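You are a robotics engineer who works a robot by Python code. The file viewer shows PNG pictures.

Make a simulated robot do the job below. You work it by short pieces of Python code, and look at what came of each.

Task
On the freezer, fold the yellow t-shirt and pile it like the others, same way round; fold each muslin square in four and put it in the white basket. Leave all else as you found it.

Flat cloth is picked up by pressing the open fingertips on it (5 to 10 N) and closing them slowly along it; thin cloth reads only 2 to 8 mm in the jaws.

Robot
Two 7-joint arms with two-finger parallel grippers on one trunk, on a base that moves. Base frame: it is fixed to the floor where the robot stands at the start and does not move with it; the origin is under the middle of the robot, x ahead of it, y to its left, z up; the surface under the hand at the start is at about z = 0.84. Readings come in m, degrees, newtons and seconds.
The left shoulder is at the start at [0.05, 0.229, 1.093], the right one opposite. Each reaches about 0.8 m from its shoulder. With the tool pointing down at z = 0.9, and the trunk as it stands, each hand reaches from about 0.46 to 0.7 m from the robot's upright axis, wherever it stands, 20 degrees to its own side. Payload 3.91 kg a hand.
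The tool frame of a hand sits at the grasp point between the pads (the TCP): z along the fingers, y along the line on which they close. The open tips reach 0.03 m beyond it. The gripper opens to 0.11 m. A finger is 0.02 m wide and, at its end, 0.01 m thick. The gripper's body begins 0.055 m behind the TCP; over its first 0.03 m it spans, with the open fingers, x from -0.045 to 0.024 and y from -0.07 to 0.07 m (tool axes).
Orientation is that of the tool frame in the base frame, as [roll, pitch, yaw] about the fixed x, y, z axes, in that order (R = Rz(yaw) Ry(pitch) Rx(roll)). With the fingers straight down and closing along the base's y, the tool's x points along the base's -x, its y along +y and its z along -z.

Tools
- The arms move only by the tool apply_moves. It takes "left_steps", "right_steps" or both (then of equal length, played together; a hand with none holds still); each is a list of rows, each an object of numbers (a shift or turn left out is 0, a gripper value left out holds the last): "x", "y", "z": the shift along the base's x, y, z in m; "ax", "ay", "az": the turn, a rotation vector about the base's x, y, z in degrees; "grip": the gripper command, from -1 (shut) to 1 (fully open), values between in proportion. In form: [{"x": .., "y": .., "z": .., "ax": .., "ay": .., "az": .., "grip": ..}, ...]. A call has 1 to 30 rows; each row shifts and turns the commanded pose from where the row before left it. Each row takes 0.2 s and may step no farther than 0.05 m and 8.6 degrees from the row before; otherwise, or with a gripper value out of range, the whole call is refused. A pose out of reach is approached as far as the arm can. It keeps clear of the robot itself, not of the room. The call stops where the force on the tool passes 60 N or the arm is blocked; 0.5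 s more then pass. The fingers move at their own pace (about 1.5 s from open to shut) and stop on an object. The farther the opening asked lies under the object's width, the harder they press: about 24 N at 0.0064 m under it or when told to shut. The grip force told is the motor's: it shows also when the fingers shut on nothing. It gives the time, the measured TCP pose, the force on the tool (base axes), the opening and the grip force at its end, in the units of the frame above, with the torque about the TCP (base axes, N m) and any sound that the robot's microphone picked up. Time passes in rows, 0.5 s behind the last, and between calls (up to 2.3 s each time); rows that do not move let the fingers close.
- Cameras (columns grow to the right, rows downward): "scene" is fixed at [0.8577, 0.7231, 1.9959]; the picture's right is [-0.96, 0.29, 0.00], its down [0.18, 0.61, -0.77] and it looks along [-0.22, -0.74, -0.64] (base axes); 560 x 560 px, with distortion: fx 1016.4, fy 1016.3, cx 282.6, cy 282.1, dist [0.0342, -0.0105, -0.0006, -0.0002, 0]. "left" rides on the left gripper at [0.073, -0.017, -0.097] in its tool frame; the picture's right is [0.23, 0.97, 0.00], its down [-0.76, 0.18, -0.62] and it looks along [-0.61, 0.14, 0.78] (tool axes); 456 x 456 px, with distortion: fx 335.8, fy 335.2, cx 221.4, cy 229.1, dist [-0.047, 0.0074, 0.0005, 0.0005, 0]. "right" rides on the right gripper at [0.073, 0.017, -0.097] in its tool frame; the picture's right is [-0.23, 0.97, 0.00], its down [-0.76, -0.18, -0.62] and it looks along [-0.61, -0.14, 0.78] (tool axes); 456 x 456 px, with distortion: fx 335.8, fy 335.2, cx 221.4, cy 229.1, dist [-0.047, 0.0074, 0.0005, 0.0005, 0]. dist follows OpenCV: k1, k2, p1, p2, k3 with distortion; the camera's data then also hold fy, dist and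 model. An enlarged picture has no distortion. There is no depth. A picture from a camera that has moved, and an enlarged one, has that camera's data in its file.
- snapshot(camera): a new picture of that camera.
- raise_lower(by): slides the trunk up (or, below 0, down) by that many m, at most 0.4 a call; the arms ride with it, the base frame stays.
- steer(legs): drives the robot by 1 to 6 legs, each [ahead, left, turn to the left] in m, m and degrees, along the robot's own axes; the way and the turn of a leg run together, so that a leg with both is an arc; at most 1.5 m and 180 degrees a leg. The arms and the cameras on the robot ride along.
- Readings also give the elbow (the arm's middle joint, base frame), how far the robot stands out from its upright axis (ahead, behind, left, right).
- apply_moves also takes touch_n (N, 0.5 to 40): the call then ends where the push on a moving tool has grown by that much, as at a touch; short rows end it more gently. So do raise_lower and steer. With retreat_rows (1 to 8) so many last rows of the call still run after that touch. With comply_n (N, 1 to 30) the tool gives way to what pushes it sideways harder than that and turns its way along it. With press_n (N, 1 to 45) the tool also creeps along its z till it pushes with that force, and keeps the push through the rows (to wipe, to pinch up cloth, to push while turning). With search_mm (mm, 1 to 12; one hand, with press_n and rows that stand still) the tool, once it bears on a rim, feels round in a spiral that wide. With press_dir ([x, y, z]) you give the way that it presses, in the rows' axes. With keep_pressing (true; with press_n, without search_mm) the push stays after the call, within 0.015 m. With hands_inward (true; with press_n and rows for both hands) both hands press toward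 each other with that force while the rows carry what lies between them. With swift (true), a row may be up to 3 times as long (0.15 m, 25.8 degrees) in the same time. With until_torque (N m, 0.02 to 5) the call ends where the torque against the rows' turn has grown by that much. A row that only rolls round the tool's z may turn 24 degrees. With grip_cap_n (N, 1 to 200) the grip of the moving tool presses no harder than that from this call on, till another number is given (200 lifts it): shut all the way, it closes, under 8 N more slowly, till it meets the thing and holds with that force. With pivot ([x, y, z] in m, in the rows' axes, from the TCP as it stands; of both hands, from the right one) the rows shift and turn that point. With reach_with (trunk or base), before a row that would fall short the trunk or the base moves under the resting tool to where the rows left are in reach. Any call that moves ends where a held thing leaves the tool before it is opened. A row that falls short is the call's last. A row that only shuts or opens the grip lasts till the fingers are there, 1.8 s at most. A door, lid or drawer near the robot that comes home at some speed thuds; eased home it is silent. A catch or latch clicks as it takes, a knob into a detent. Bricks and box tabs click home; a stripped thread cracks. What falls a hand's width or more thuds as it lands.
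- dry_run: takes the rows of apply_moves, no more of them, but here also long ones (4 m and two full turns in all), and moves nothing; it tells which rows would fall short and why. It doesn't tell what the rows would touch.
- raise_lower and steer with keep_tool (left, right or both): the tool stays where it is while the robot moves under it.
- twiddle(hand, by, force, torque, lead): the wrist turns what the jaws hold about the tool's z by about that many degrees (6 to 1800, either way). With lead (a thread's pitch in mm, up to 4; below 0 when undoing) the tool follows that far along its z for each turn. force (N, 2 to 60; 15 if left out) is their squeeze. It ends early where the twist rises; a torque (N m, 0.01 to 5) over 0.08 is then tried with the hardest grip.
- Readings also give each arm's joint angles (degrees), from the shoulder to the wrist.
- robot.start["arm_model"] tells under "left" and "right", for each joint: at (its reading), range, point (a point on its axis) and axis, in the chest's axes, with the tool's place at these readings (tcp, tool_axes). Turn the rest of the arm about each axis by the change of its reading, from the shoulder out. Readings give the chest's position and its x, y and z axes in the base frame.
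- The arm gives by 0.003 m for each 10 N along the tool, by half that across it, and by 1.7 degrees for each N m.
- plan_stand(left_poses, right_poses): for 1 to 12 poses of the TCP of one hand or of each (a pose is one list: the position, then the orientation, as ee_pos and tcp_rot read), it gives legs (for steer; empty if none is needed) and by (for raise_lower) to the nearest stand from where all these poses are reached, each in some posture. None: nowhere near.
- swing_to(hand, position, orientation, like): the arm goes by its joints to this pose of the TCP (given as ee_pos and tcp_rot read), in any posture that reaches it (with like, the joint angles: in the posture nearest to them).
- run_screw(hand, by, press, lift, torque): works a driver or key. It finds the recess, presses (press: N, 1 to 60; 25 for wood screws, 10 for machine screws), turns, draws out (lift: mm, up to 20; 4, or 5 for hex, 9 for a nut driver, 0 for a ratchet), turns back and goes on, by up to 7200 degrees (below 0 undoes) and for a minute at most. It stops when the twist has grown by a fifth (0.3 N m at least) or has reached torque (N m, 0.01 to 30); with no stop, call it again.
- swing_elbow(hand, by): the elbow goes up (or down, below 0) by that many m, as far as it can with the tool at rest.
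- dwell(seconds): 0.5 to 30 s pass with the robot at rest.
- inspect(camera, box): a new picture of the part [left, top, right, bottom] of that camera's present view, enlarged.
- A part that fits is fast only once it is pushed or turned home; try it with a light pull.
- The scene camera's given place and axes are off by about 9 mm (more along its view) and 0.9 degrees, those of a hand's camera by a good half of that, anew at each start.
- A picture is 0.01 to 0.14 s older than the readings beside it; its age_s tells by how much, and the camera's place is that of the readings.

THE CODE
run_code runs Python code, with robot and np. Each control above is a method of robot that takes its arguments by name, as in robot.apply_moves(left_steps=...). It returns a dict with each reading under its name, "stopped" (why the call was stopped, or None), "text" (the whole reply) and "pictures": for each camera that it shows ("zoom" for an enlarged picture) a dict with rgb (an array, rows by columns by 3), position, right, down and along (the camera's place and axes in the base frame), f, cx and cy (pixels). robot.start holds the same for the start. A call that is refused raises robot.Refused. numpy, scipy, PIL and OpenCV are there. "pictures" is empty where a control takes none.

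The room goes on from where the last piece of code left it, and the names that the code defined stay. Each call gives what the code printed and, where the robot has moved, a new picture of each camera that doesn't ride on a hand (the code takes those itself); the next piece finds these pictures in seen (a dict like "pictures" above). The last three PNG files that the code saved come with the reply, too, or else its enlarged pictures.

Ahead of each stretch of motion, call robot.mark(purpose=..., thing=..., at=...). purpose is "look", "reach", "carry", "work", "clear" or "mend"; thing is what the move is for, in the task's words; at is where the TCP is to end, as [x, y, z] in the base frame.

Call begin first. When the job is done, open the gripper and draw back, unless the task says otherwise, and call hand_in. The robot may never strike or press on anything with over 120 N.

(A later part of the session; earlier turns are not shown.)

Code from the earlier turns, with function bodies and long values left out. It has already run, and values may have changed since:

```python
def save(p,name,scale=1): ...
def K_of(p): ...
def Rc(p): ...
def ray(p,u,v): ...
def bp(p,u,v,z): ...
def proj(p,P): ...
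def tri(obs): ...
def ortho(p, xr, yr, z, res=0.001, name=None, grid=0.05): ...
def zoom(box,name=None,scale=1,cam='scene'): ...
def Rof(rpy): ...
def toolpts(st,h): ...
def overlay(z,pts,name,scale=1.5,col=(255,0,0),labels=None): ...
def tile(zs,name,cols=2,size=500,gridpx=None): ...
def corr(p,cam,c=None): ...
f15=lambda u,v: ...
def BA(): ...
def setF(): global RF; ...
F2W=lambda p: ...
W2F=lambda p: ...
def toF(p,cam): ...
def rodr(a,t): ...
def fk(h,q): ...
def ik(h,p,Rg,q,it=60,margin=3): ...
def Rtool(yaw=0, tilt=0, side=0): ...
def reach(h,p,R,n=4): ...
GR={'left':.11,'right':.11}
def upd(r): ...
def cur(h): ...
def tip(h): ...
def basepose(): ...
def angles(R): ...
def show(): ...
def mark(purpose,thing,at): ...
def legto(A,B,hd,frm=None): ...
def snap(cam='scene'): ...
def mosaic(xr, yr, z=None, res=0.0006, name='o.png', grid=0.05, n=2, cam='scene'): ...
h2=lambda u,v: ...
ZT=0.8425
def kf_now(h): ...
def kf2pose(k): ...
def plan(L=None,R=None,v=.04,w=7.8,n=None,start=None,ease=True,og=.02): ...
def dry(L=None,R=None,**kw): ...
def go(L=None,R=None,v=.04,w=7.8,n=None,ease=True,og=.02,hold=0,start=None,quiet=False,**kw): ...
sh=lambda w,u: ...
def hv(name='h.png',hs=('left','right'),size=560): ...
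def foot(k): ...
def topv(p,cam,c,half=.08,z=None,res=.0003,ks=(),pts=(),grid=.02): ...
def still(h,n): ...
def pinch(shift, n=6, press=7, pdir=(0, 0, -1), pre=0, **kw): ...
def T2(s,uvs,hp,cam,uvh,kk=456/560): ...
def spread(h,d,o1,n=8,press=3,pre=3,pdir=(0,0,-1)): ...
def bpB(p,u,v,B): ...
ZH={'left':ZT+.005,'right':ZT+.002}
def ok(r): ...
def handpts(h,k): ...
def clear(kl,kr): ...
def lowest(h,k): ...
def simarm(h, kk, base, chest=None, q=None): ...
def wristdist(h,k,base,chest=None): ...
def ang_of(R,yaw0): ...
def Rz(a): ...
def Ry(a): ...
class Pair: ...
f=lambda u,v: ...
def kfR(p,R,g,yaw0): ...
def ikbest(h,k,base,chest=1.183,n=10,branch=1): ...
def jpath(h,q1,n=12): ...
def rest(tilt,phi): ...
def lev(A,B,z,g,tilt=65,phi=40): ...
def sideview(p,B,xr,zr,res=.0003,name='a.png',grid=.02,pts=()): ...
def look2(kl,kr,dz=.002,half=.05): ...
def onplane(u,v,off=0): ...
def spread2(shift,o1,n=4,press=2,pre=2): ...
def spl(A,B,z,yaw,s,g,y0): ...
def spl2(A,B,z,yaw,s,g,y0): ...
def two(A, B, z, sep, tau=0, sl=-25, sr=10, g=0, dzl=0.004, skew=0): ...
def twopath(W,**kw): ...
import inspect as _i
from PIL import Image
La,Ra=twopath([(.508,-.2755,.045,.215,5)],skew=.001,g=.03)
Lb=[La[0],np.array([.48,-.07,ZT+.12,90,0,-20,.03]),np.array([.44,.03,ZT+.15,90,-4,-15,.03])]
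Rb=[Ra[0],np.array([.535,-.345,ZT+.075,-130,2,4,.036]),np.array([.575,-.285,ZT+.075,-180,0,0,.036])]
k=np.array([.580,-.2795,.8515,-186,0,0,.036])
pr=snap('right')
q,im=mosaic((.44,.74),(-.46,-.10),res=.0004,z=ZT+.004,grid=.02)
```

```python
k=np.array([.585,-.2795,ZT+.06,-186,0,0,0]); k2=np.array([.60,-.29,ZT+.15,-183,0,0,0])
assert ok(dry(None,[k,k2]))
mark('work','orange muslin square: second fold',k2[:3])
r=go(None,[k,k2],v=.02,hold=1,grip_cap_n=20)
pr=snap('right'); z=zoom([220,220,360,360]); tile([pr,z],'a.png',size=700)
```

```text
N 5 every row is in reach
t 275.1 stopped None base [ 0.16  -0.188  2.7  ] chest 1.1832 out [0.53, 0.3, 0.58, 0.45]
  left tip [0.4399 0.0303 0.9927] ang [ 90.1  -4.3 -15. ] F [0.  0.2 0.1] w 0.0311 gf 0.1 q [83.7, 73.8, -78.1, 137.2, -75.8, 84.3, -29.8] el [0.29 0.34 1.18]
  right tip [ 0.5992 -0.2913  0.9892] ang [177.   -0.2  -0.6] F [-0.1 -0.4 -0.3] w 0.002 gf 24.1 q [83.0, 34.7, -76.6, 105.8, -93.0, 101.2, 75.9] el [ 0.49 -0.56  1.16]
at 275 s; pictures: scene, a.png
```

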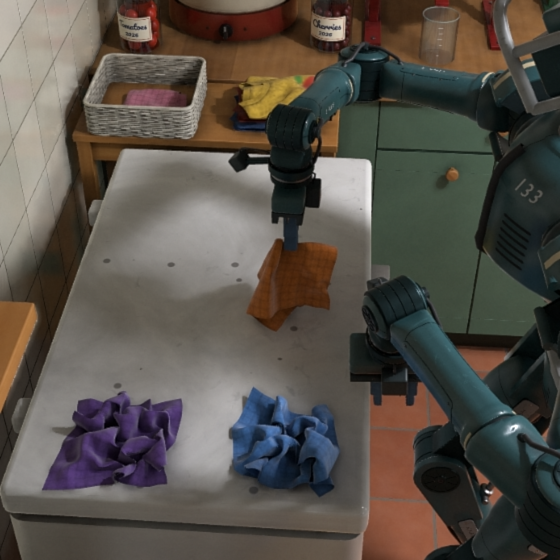

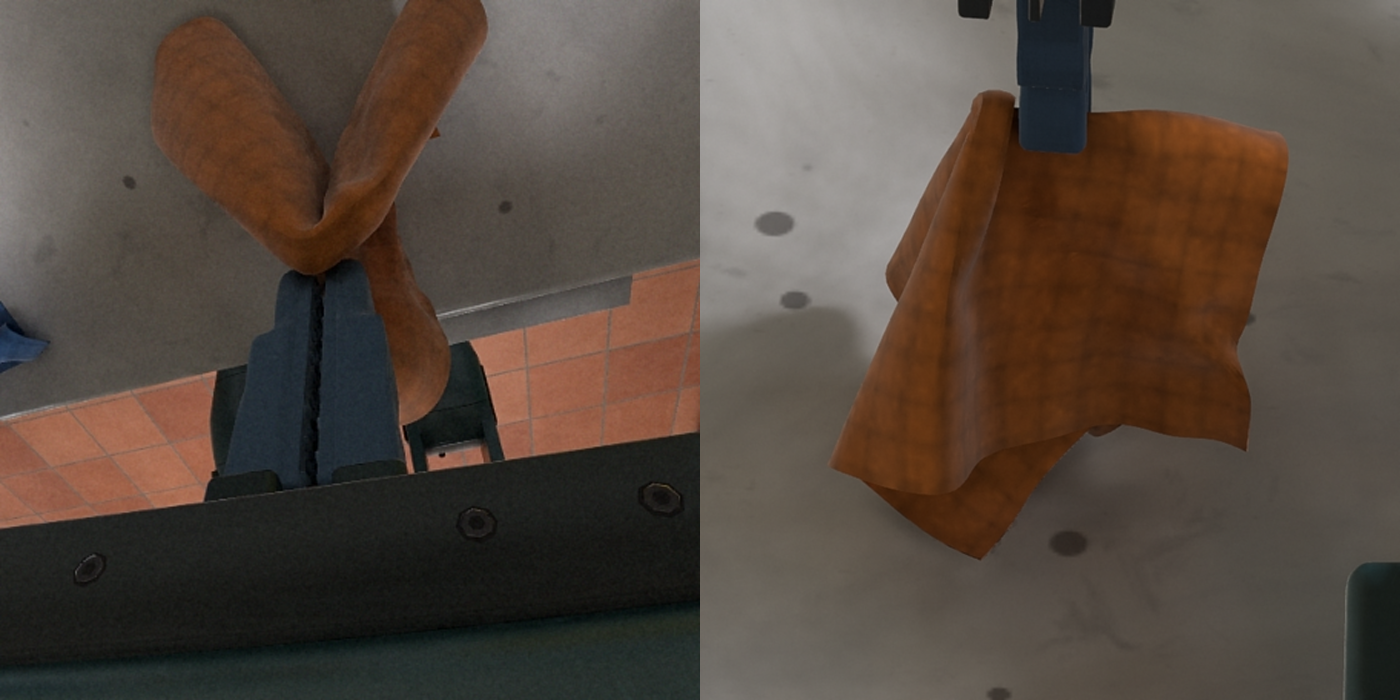

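```python
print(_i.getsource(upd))
z1=zoom([235,225,345,335]); z2=zoom([90,0,340,250],cam='right'); pl=snap('left')
tile([z1,z2],'a.png',size=750); tile([pl],'b.png',cols=1,size=600)
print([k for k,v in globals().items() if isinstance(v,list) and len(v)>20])
```

```text
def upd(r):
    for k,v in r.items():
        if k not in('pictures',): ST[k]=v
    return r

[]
at 276 s; pictures: a.png, b.png
```

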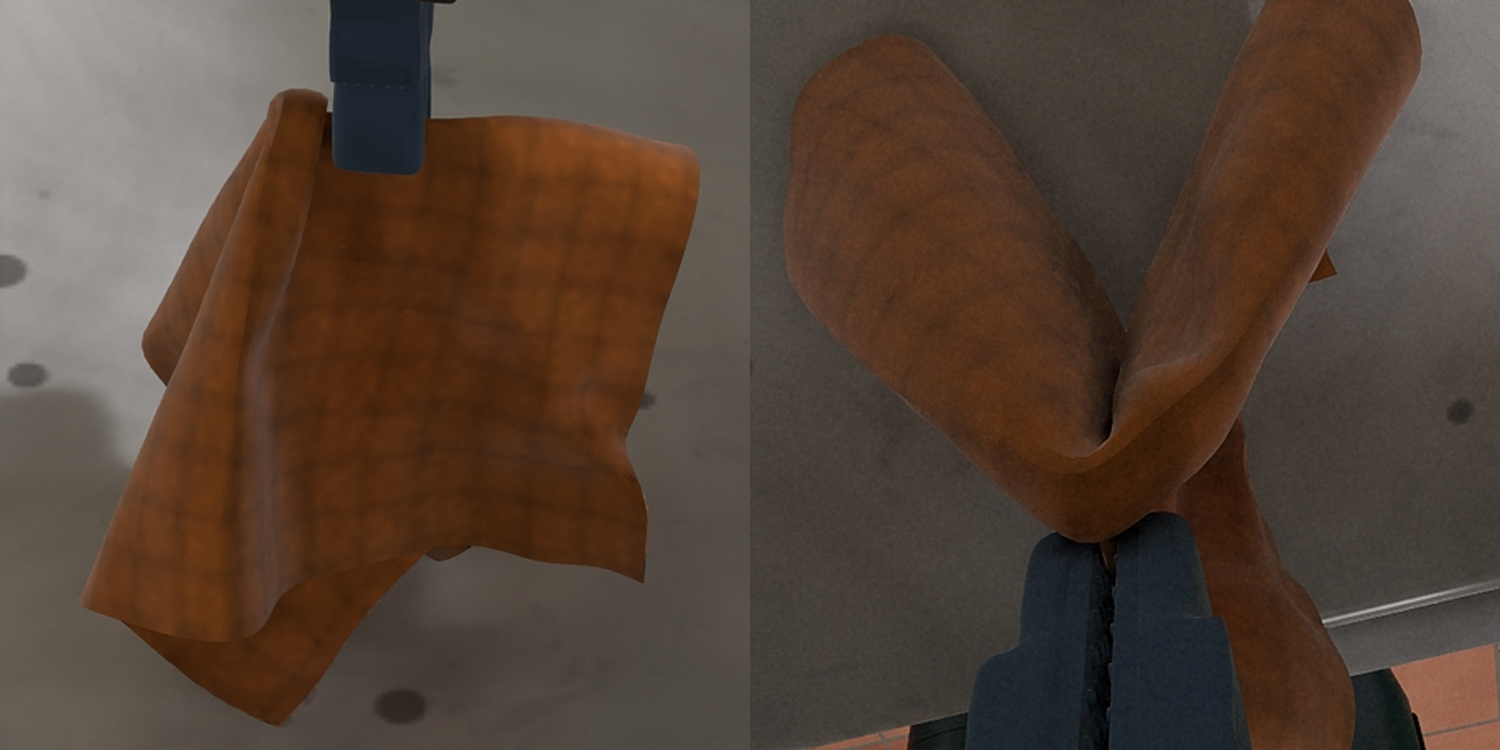

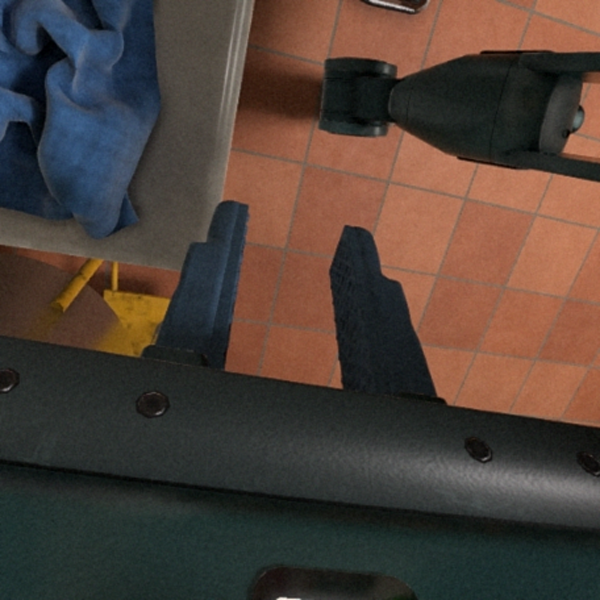

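```python
q=toF(z1,'scene')
for nm,uv in dict(C1=(643,580),apex=(695,150),fold=(85,605),C4=(278,724)).items():
    print(nm,[np.round(bpB(q,uv[0]*560/750,uv[1]*560/750,B)-[0,0,ZT],3) for B in(-.26,-.28,-.30,-.32)])
```

```text
C1 [array([ 0.533, -0.26 ,  0.042]), array([ 0.533, -0.28 ,  0.024]), array([ 0.533, -0.3  ,  0.007]), array([ 0.533, -0.32 , -0.011])]
apex [array([ 0.526, -0.26 ,  0.174]), array([ 0.526, -0.28 ,  0.159]), array([ 0.526, -0.3  ,  0.143]), array([ 0.526, -0.32 ,  0.127])]
fold [array([ 0.668, -0.26 ,  0.025]), array([ 0.67 , -0.28 ,  0.007]), array([ 0.672, -0.3  , -0.011]), array([ 0.674, -0.32 , -0.029])]
C4 [array([ 0.621, -0.26 , -0.011]), array([ 0.622, -0.28 , -0.03 ]), array([ 0.623, -0.3  , -0.049]), array([ 0.625, -0.32 , -0.067])]
at 276 s; pictures: none, as the robot has not moved
```

```python
Rm=[np.array([.63,-.305,ZT+.20,-208,0,0,0]),np.array([.66,-.32,ZT+.235,-243,0,0,0])]
Lm=[spl(.50,-.06,ZT+.155,15,-50,.03,90),spl(.605,-.185,ZT+.13,30,-87,.03,90)]
print(Lm)
r=dry(Lm,Rm); print(ok(r), clear(Lm[-1],Rm[-1]), lowest('left',Lm[-1])-ZT)
kg=spl(.652,-.266,ZT+.13,30,-87,.03,90)
r=dry(Lm+[kg],Rm+[Rm[-1]]); print(clear(kg,Rm[-1]))
```

```text
[array([ 5.00000000e-01, -6.00000000e-02,  9.97500000e-01,  9.97724262e+01,
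        1.14356298e+01, -4.90191582e+01,  3.00000000e-02]), array([ 6.05000000e-01, -1.85000000e-01,  9.72500000e-01,  9.17307329e+01,
        2.99546757e+01, -8.65369525e+01,  3.00000000e-02])]
N 12 every row is in reach
True 0.17001804669076934 0.08487493850434491
N 17 every row is in reach
0.10755018601221833
at 276 s; pictures: scene
```

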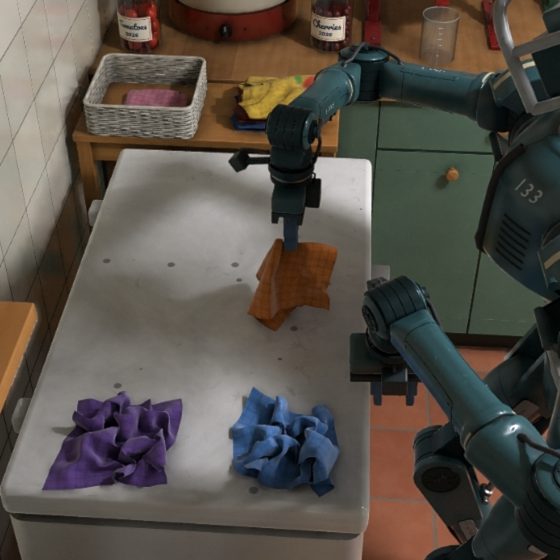

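```python
mark('mend','orange muslin square: take a hanging corner',Lm[-1][:3])
r=go(Lm,Rm,hold=2)
pl,pr=hv(); z=zoom([170,170,330,330],'z.png')
```

```text
t 279.1 stopped None base [ 0.16  -0.188  2.7  ] chest 1.1837 out [0.55, 0.3, 0.51, 0.45]
  left tip [ 0.6045 -0.1849  0.9723] ang [ 91.6  30.1 -86.4] F [ 0.2  0.3 -0.1] w 0.0311 gf 0.0 q [34.5, 45.6, -64.8, 116.2, -122.2, 2.8, -8.2] el [0.33 0.26 1.  ]
  right tip [ 0.6606 -0.3198  1.0775] ang [ 1.173e+02 -1.000e-01  2.000e-01] F [-0.4 -0.4 -0.2] w 0.0018 gf 24.4 q [100.7, 34.0, -84.7, 88.9, -81.0, 101.2, 121.6] el [ 0.49 -0.56  1.23]
at 280 s; pictures: scene, h.png, z.png
```

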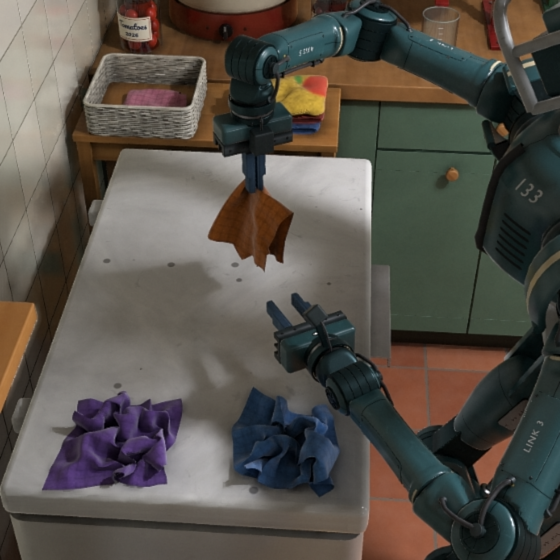

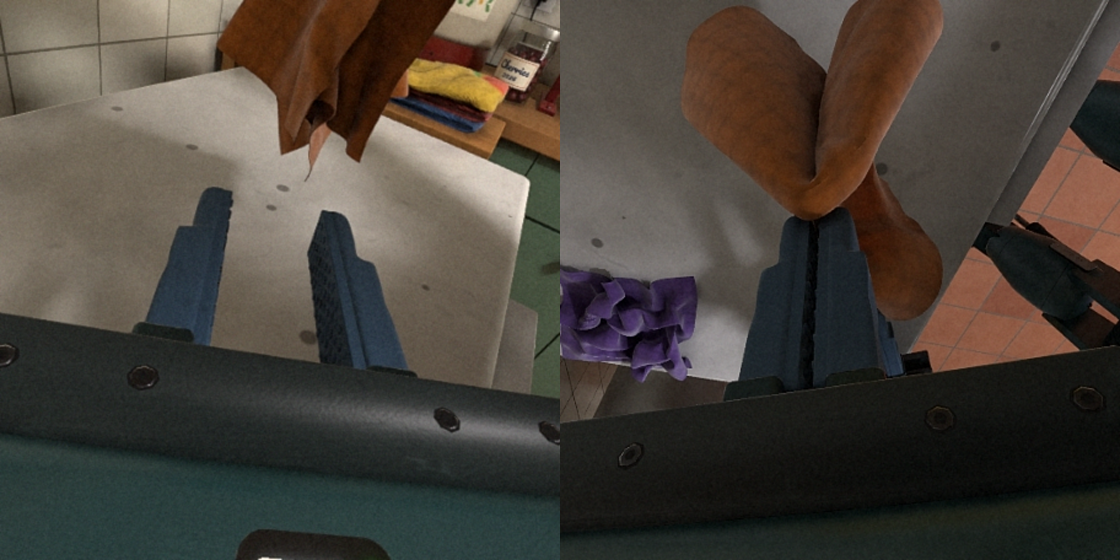

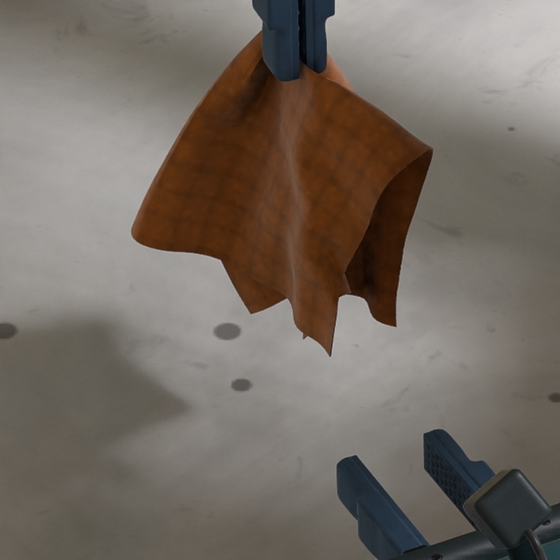

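```python
zl=zoom([160,0,360,200],cam='left'); zs=zoom([200,175,305,280])
tile([zl,zs],'a.png',size=900)
print(zl['rgb'].shape,zs['rgb'].shape)
```

```text
(456, 456, 3) (560, 560, 3)
at 280 s; pictures: a.png
```

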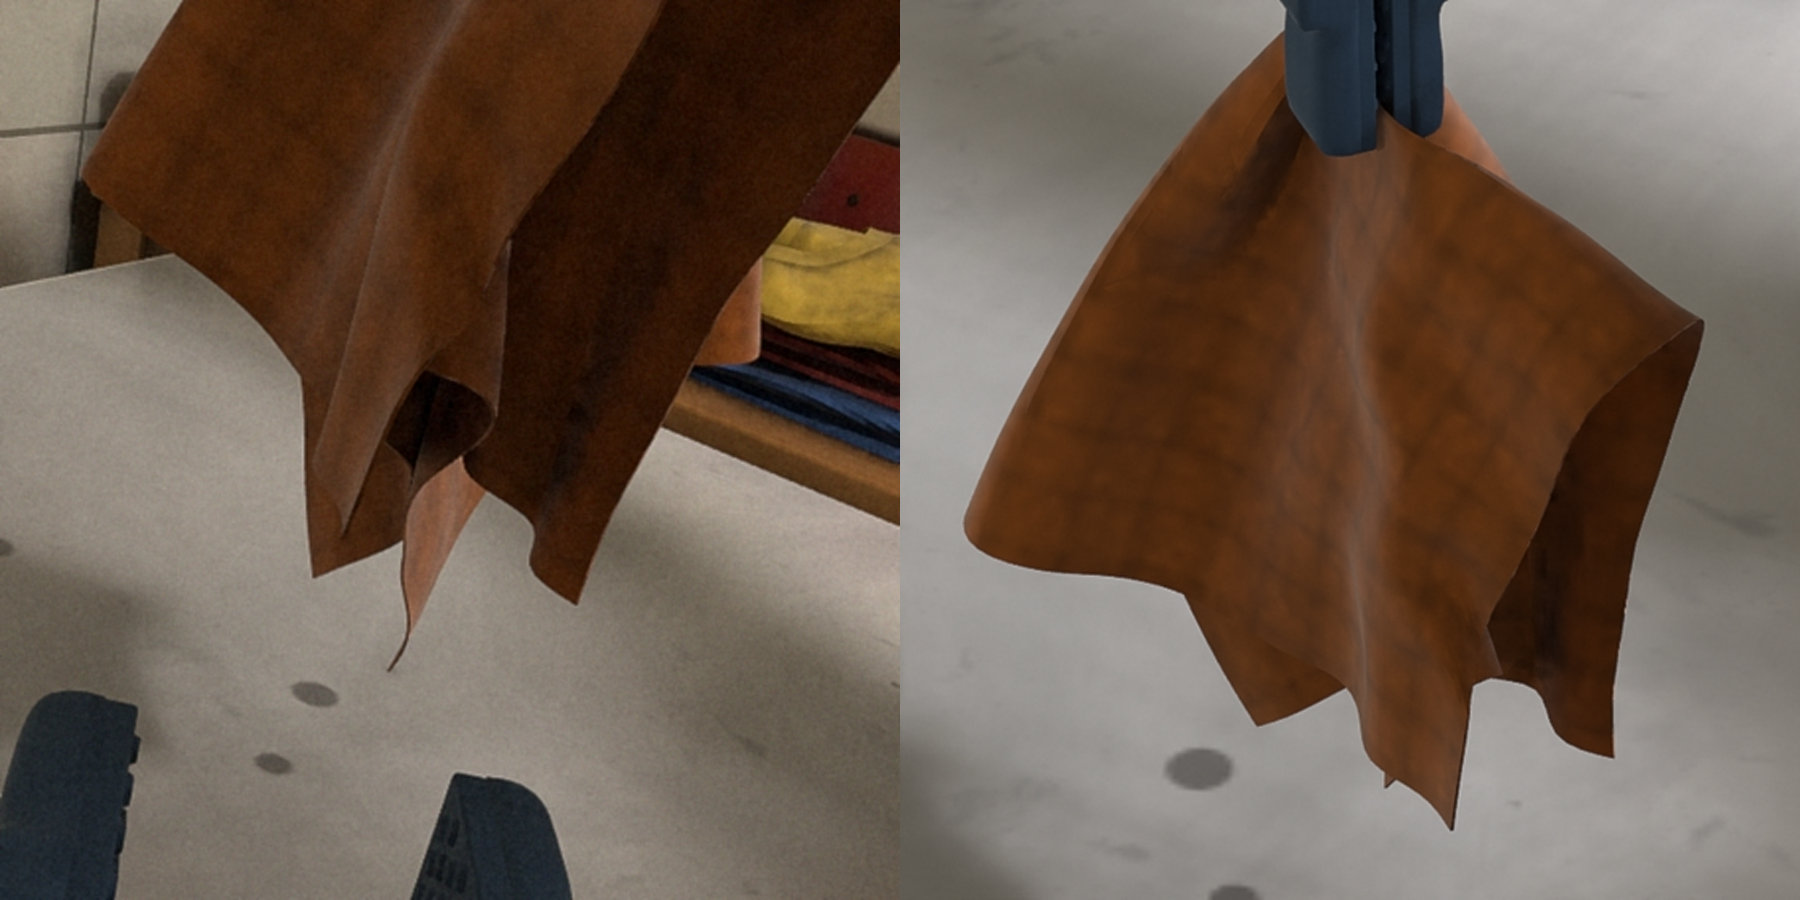

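```python
ql=toF(zl,'left'); qs=toF(zs,'scene')
def T(l,s): 
    X,e=tri([(ql,l[0]*456/900,l[1]*456/900),(qs,(s[0]-900)*560/900,s[1]*560/900)]); return X,e
P=tip('right')
pts={}
for nm,l,s in [('C1',(343,540),(1452,828)),('C2',(577,603),(1613,757)),('C4',(314,576),(1258,725)),('C3',(390,671),(1387,788)),('fold',(85,180),(966,530)),('C1b',(315,468),(1368,755)),('C2b',(532,567),(1562,742)),('C2c',(467,470),(1505,678)),('C1e',(432,365),(1472,686))]:
    X,e=T(l,s); pts[nm]=X; print(nm,np.round(X-[0,0,ZT],4),np.round(e,4),'dist',round(np.linalg.norm(X-P),3))
```

```text
C1 [ 0.6363 -0.2528  0.1269] [0.0035 0.0035] dist 0.129
C2 [ 0.6076 -0.2785  0.1234] [0.0034 0.0034] dist 0.13
C4 [ 0.6816 -0.3488  0.0727] [0.0051 0.0051] dist 0.166
C3 [ 0.6552 -0.3405  0.0648] [0.0051 0.0051] dist 0.172
fold [ 0.7345 -0.3214  0.1382] [0.0038 0.0038] dist 0.122
C1b [ 0.6536 -0.2749  0.1255] [0.0039 0.0039] dist 0.119
C2b [ 0.6173 -0.2825  0.1236] [0.0037 0.0037] dist 0.125
C2c [ 0.6308 -0.2864  0.1331] [0.0008 0.0008] dist 0.111
C1e [ 0.6338 -0.2625  0.1515] [0.0025 0.0025] dist 0.105
at 280 s; pictures: none, as the robot has not moved
```

```python
def onray(q,uv,X):
    w=ray(q,*uv); w=w/np.linalg.norm(w); o=np.array(q['position']); return o+w*np.dot(X-o,w)
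c1=onray(ql,np.array([343,540])*456/900,pts['C1']); c1b=onray(ql,np.array([315,468])*456/900,pts['C1b']); c1e=onray(ql,np.array([432,365])*456/900,pts['C1e']); c2=onray(ql,np.array([577,603])*456/900,pts['C2'])
print(c1,c1b,c1e,c2)
d=np.array([.5,-.866,0]); n_=np.array([.866,.5,0])
for X in (c1,c1b,c1e,c2): print(round(X@d,4),round(X@n_,4),round(X[2]-ZT,4))
```

```text
[ 0.63401592 -0.25457377  0.97133261] [ 0.65103281 -0.27693279  0.97015248] [ 0.63184419 -0.26356492  0.99517516] [ 0.60458284 -0.27971305  0.96707332]
0.5375 0.4218 0.1288
0.5653 0.4253 0.1277
0.5442 0.4154 0.1527
0.5445 0.3837 0.1246
at 280 s; pictures: none, as the robot has not moved
```

```python
k0=spl(*(.52*d+.421*n_)[:2],ZT+.1405,30,-88,.03,90); kg=spl(*(.563*d+.421*n_)[:2],ZT+.1405,30,-88,.03,90)
assert ok(dry([k0,kg],None))
mark('mend','orange muslin square: take a hanging corner',kg[:3])
r=go([k0,kg],None,v=.025,hold=1)
pl=snap('left'); zs=zoom([200,175,325,300]); tile([pl,zs],'a.png',size=750)
```

```text
N 4 every row is in reach
t 281.2 stopped None base [ 0.16  -0.188  2.7  ] chest 1.1837 out [0.55, 0.3, 0.41, 0.45]
  left tip [ 0.6462 -0.2774  0.9832] ang [ 91.6  30.  -87.4] F [0.3 0.9 0. ] w 0.0311 gf 0.0 q [33.5, 23.5, -57.8, 104.1, -128.5, 13.9, -9.9] el [0.37 0.16 0.95]
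  right tip [ 0.6606 -0.3199  1.0773] ang [ 1.173e+02 -1.000e-01  2.000e-01] F [-0.3 -0.4 -0.2] w 0.0018 gf 23.7 q [100.7, 34.0, -84.7, 88.9, -81.0, 101.2, 121.6] el [ 0.49 -0.56  1.23]
at 281 s; pictures: scene, a.png
```

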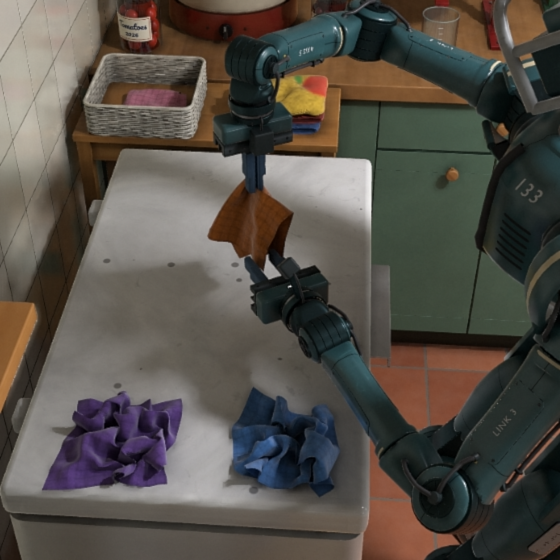

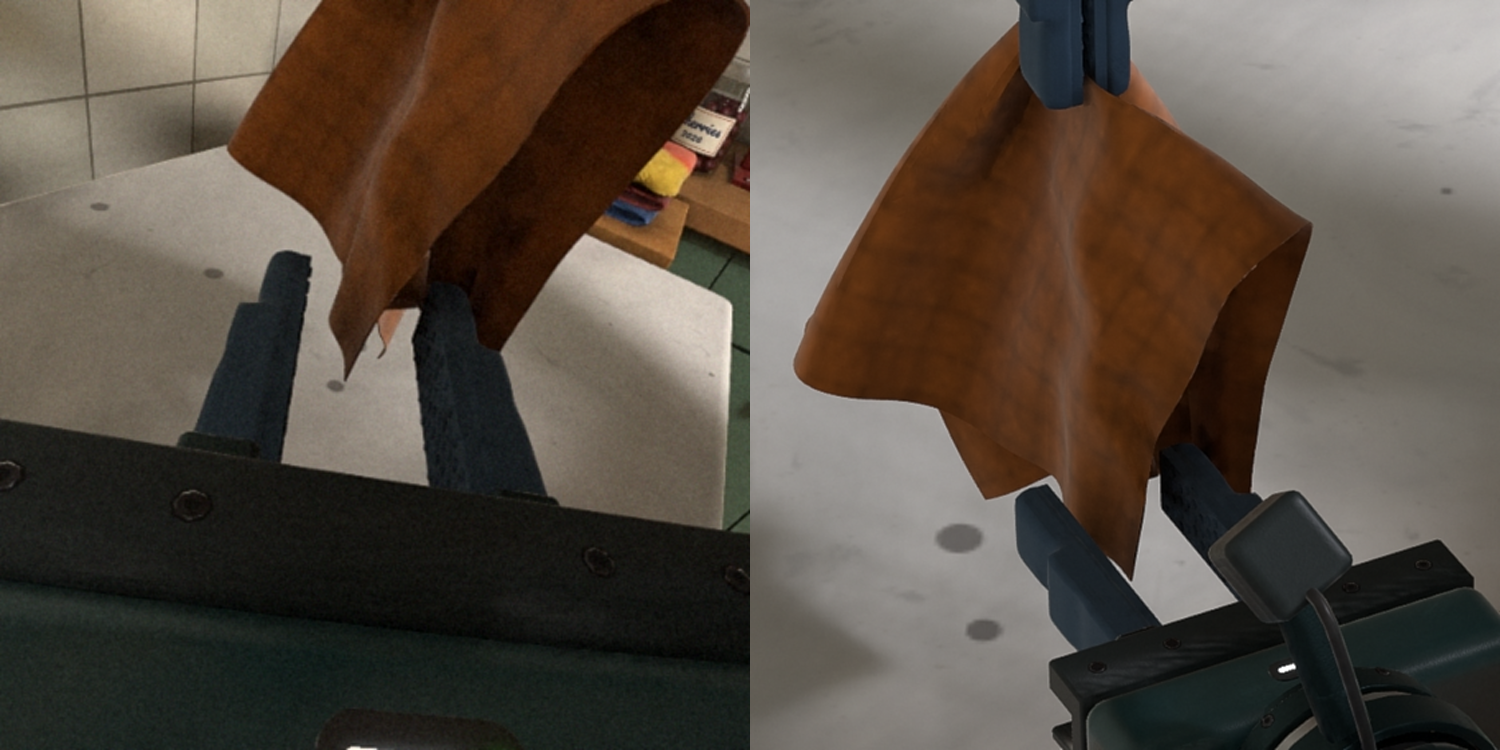

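```python
r=upd(robot.apply_moves(left_steps=[dict(grip=-1)]*2,grip_cap_n=20)); GR['left']=0.; show()
La=[spl(.64,-.24,ZT+.175,24,-72,0,90),spl(.635,-.222,ZT+.225,15,-55,0,90)]
print([np.linalg.norm(k[:3]-tip('right')) for k in La],[clear(k,kf_now('right')) for k in La])
print(ok(dry(La,None)))
```

```text
t 283.3 stopped None base [ 0.16  -0.188  2.7  ] chest 1.1837 out [0.55, 0.3, 0.41, 0.45]
  left tip [ 0.6463 -0.2773  0.9832] ang [ 91.6  30.  -87.4] F [0.3 0.7 0. ] w 0.0022 gf 23.7 q [33.4, 23.5, -57.7, 104.1, -128.6, 14.0, -9.9] el [0.37 0.16 0.95]
  right tip [ 0.6606 -0.3199  1.0773] ang [ 1.173e+02 -1.000e-01  2.000e-01] F [-0.4 -0.4 -0.3] w 0.0018 gf 24.3 q [100.7, 34.0, -84.7, 88.9, -81.0, 101.2, 121.6] el [ 0.49 -0.56  1.23]
[np.float64(0.10190792865564696), np.float64(0.10167001914709971)] [np.float64(0.0905044711414502), np.float64(0.08504326167893914)]
N 6 every row is in reach
True
at 283 s; pictures: scene
```

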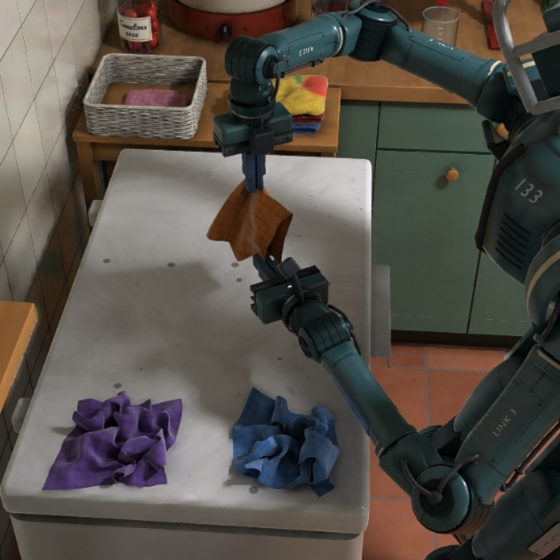

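```python
kr0=kf_now('right')
Ra=[np.array([.66,-.32,ZT+.235,-232,0,0,0]),np.array([.658,-.32,ZT+.235,-218,0,0,0])]
Lb=[La[-1],spl(.63,-.205,ZT+.27,8,-42,0,90),spl(.62,-.18,ZT+.33,0,-25,0,90),spl(.62,-.175,ZT+.345,0,-20,0,90),spl(.62,-.175,ZT+.345,0,-20,0,90)]
Rb=[np.array([.658,-.32,ZT+.238,-218,0,0,.022]),np.array([.655,-.35,ZT+.27,-200,0,6,.03]),np.array([.63,-.43,ZT+.24,-150,5,30,.03]),spl(.595,-.44,ZT+.17,-25,62,.03,-90),spl(.585,-.41,ZT+.135,-22,85,.03,-90)]
print(Rb[-2:], [round(clear(a,b),3) for a,b in zip(La+Lb,Ra+Rb)], lowest('right',Rb[-1])-ZT)
print(ok(dry(La+Lb,Ra+Rb)))
```

```text
[array([ 5.95000000e-01, -4.40000000e-01,  1.01250000e+00, -1.02348283e+02,
        2.19100038e+01,  5.96008554e+01,  3.00000000e-02]), array([ 5.85000000e-01, -4.10000000e-01,  9.77500000e-01, -9.20167348e+01,
        2.19119384e+01,  8.46095558e+01,  3.00000000e-02])] [np.float64(0.09), np.float64(0.068), np.float64(0.068), np.float64(0.093), np.float64(0.222), np.float64(0.303), np.float64(0.307)] 0.09452812225642482
N 30 every row is in reach
True
at 284 s; pictures: scene
```

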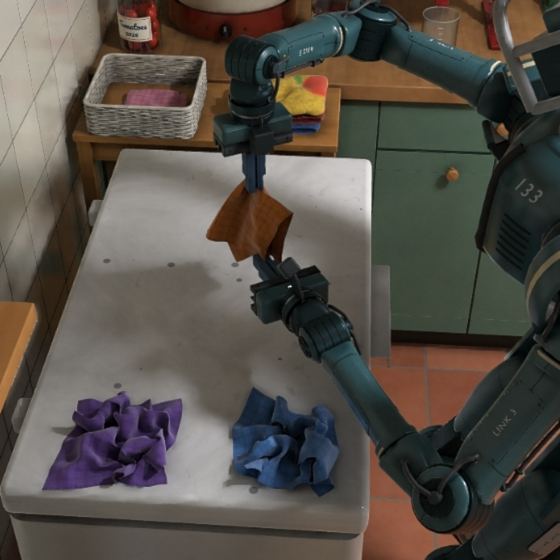

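```python
mark('mend','orange muslin square: hang it from one corner',Lb[-1][:3])
r=go(La,Ra,v=.03,quiet=True)
r=upd(robot.apply_moves(right_steps=[dict(grip=.022/.055-1)])); GR['right']=.022
r=go(Lb[1:],Rb[1:],hold=2)
pl,pr=hv(); z=zoom([170,170,370,370],'z.png')
```

```text
t 290.9 stopped None base [ 0.16  -0.188  2.7  ] chest 1.1847 out [0.52, 0.3, 0.37, 0.59]
  left tip [ 0.6195 -0.1752  1.1883] ang [ 90.   -0.3 -20. ] F [ 0.2  0.7 -0.2] w 0.0022 gf 23.9 q [99.2, 16.7, -63.1, 80.9, -76.3, 102.0, -21.7] el [0.49 0.13 1.24]
  right tip [ 0.5853 -0.4103  0.9777] ang [-92.1  22.   84.8] F [ 0.3  0.  -0.2] w 0.031 gf 0.1 q [47.4, 85.0, -81.7, 107.9, 12.7, 44.6, -130.6] el [ 0.27 -0.72  1.16]
at 291 s; pictures: scene, h.png, z.png
```

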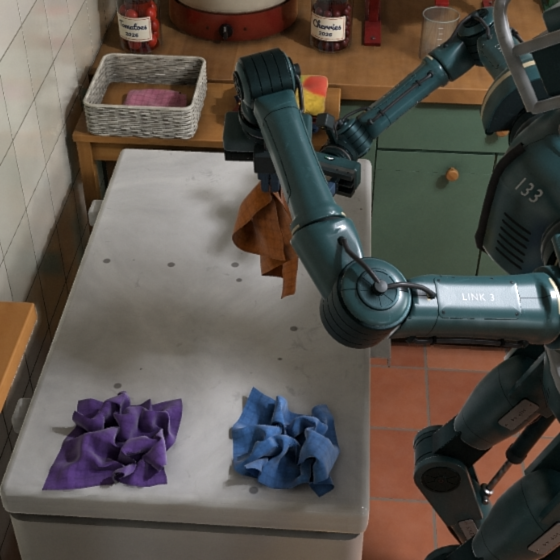

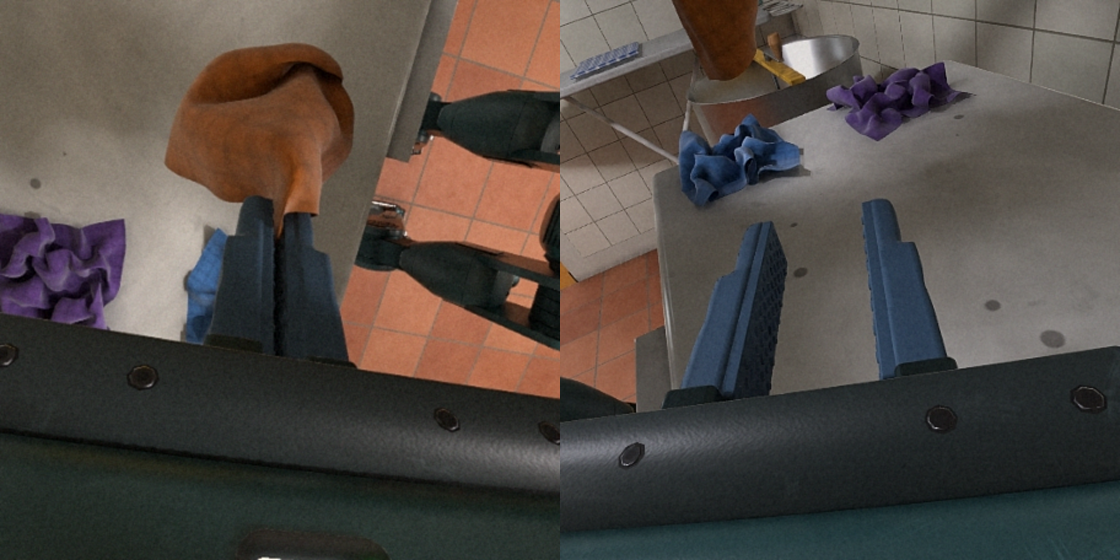

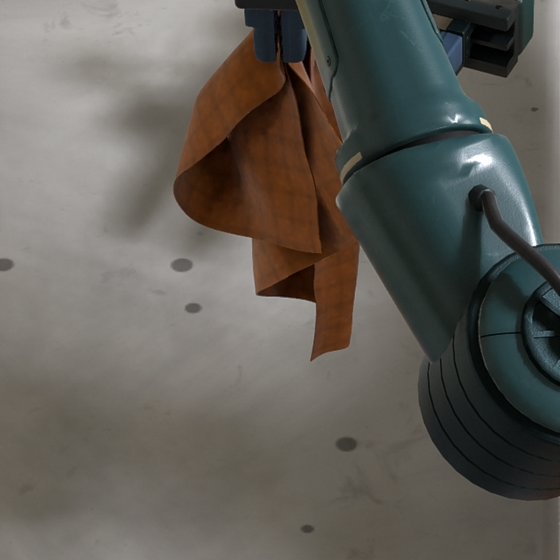

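```python
zs=zoom([215,175,340,300]); zl=zoom([115,15,310,210],cam='left'); zr=zoom([60,0,200,140],cam='right')
tile([zs,zl,zr],'a.png',cols=2,size=800)
```

```text
at 291 s; pictures: a.png
```

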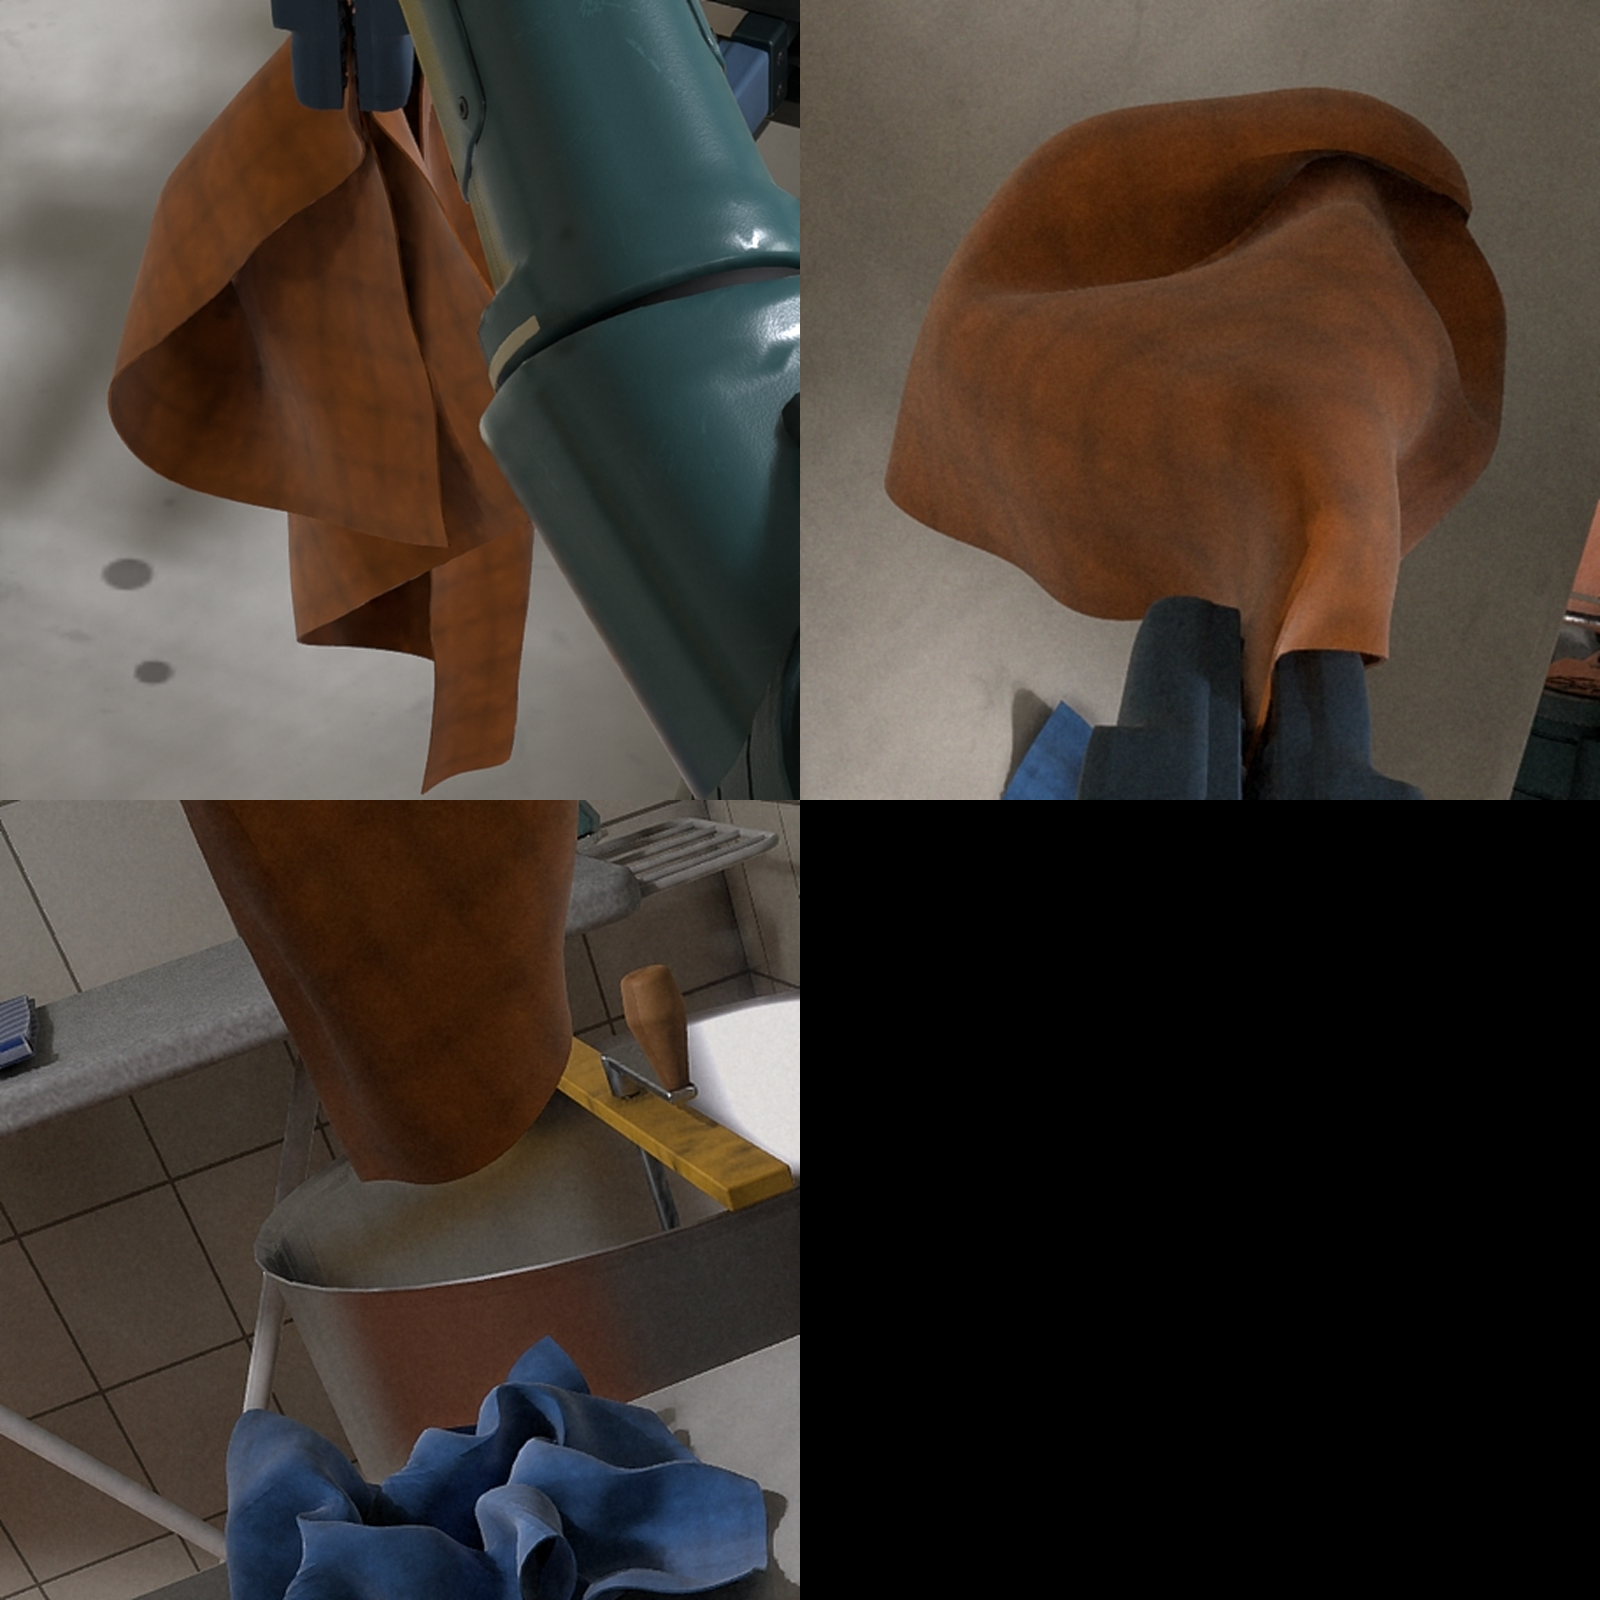

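```python
qs=toF(zs,'scene'); qr=toF(zr,'right')
def T2_(s,r_): 
    return tri([(qs,s[0]*560/800,s[1]*560/800),(qr,r_[0]*456/800,(r_[1]-800)*456/800)])
for s in ((422,793),(470,772),(510,760),(298,640),(435,660),(530,510),(435,570)):
    best=[]
    for r_ in ((360,1180),(420,1184),(480,1168),(530,1130),(570,1050),(300,1050),(250,945),(185,805),(567,950),(575,810)):
        X,e=T2_(s,r_); best.append((round(e[0],4),r_,np.round(X-[0,0,ZT],3).tolist()))
    print(s,sorted(best)[:3])
```

```text
(422, 793) [(0.0005, (480, 1168), [0.607, -0.172, 0.138]), (0.005, (530, 1130), [0.612, -0.172, 0.14]), (0.0059, (420, 1184), [0.601, -0.17, 0.139])]
(470, 772) [(0.0008, (420, 1184), [0.595, -0.178, 0.14]), (0.0033, (185, 805), [0.59, -0.114, 0.196]), (0.004, (250, 945), [0.59, -0.137, 0.176])]
(510, 760) [(0.0001, (300, 1050), [0.586, -0.159, 0.162]), (0.0002, (250, 945), [0.586, -0.142, 0.176]), (0.0008, (360, 1180), [0.586, -0.179, 0.144])]
(298, 640) [(0.0021, (575, 810), [0.639, -0.175, 0.182]), (0.0042, (567, 950), [0.634, -0.189, 0.168]), (0.0081, (570, 1050), [0.631, -0.2, 0.158])]
(435, 660) [(0.0022, (530, 1130), [0.609, -0.209, 0.149]), (0.0027, (480, 1168), [0.604, -0.21, 0.147]), (0.0075, (420, 1184), [0.599, -0.208, 0.148])]
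(530, 510) [(0.0003, (420, 1184), [0.587, -0.256, 0.159]), (0.0017, (185, 805), [0.583, -0.202, 0.201]), (0.0023, (250, 945), [0.583, -0.221, 0.186])]
(435, 570) [(0.0007, (530, 1130), [0.608, -0.235, 0.155]), (0.0047, (570, 1050), [0.613, -0.23, 0.161]), (0.0052, (480, 1168), [0.603, -0.235, 0.154])]
at 291 s; pictures: none, as the robot has not moved
```

```python
for psi,s,P_ in((-75,55,(.72,-.18,.39)),(-60,55,(.72,-.15,.39)),(-90,60,(.72,-.2,.39)),(-45,50,(.72,-.12,.39))):
    Lc=[spl(.66,-.175,ZT+.37,psi*.45,s*.35,0,90),spl(P_[0],P_[1],ZT+P_[2],psi,s,0,90)]
    dr=np.array([np.sin(np.radians(55)),np.cos(np.radians(55))])
    e=np.array(P_[:2])-.13*dr
    Rc=[spl(.595,-.35,ZT+.15,-38,85,.03,-90),spl(e[0],e[1],ZT+.17,-55,85,.03,-90)]
    print(psi,s,np.round(Lc[-1],2),round(clear(Lc[-1],Rc[-1]),3)); dry(Lc,Rc)
```

```text
-75 55 [ 0.72 -0.18  1.23 25.04 52.3  20.29  0.  ] 0.133
N 16 every row is in reach
-60 55 [ 0.72 -0.15  1.23 45.19 45.19 35.53  0.  ] 0.122
N 14 every row is in reach
-90 60 [ 0.72 -0.2   1.23  0.   60.    0.    0.  ] 0.148
N 18 every row is in reach
-45 50 [ 0.72 -0.12  1.23 57.27 32.8  40.12  0.  ] 0.14
N 12 every row is in reach
at 291 s; pictures: scene
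```

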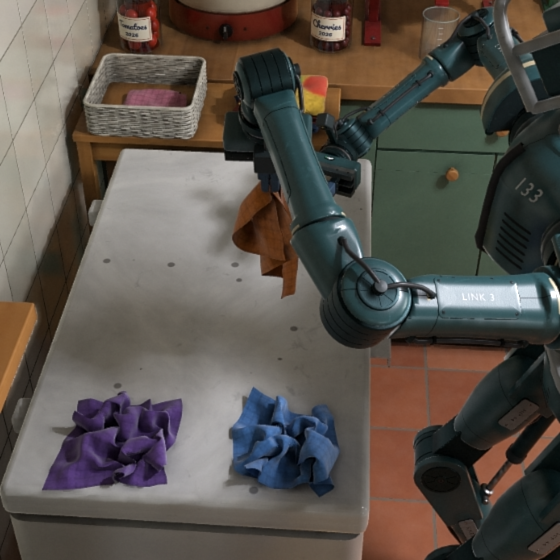

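```python
psi,s,P_=-40,56,(.70,-.16,.38)
Lc=[spl(.655,-.168,ZT+.365,psi*.45,s*.3,0,90),spl(P_[0],P_[1],ZT+P_[2],psi,s,0,90)]
dr=np.array([np.sin(np.radians(45)),np.cos(np.radians(45))])
e=np.array(P_[:2])-.14*dr
Rc=[spl(.59,-.35,ZT+.15,-33,86,.03,-90),spl(e[0],e[1],ZT+.17,-45,88,.03,-90)]
print(round(clear(Lc[-1],Rc[-1]),3)); assert ok(dry(Lc,Rc))
mark('mend','orange muslin square: let the next corner hang free',Lc[-1][:3])
r=go(Lc,Rc,hold=2)
pl,pr=hv(); z=zoom([130,150,350,370],'z.png')
```

```text
0.129
N 12 every row is in reach
t 294.0 stopped None base [ 0.16  -0.188  2.7  ] chest 1.1851 out [0.55, 0.3, 0.3, 0.51]
  left tip [ 0.7005 -0.1601  1.2218] ang [64.9 32.2 48.2] F [-0.3  0.7 -0.5] w 0.0022 gf 24.5 q [133.3, -14.6, -118.1, 65.2, -86.8, 100.8, -69.7] el [ 0.43 -0.04  1.38]
  right tip [ 0.6011 -0.2586  1.0124] ang [-91.8  44.8  87.2] F [ 0.1 -0.5 -0.3] w 0.031 gf 0.1 q [-1.8, 44.5, -24.6, 133.5, 27.9, -17.4, -168.3] el [ 0.24 -0.63  0.96]
at 294 s; pictures: scene, h.png, z.png
```

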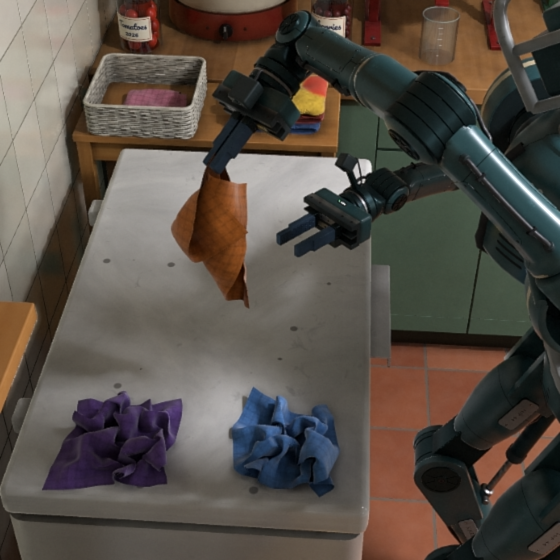

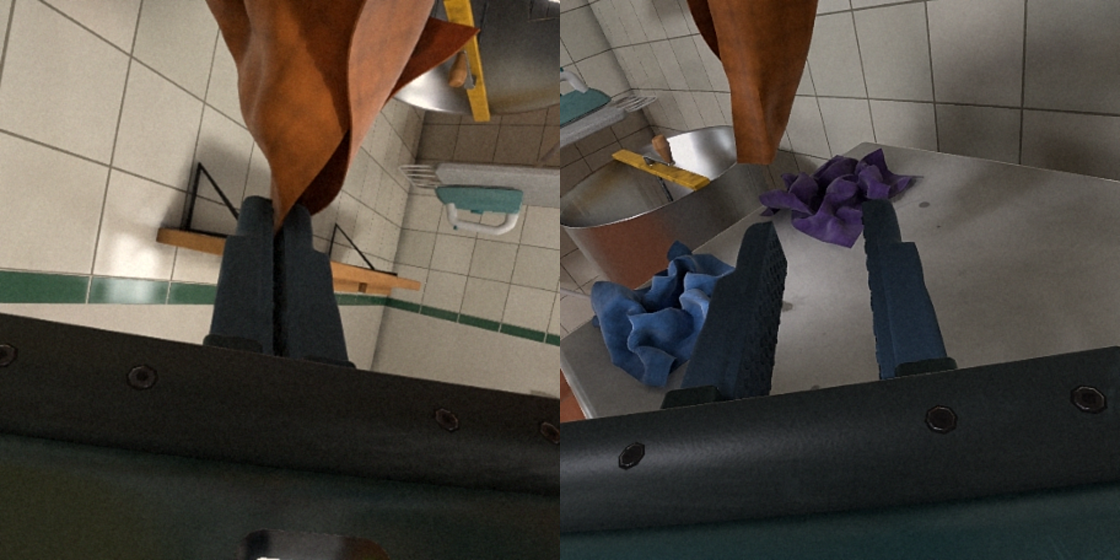

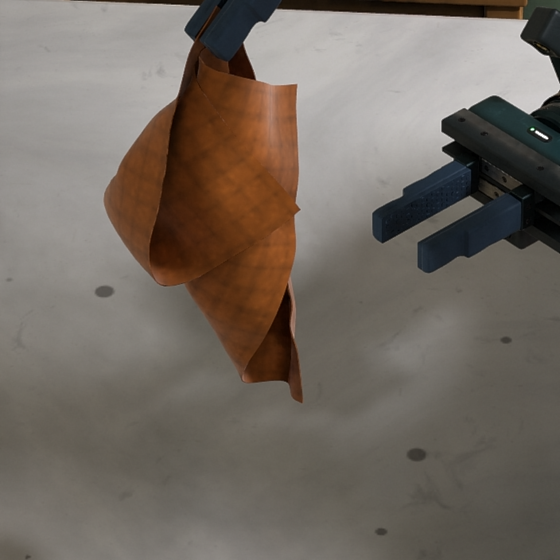

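```python
zs=zoom([175,140,275,240]); zl=zoom([170,50,330,210],cam='left'); zr=zoom([70,0,230,160],cam='right'); zs2=zoom([170,215,270,315])
tile([zs,zl,zs2,zr],'a.png',cols=2,size=800)
```

```text
at 294 s; pictures: a.png
```

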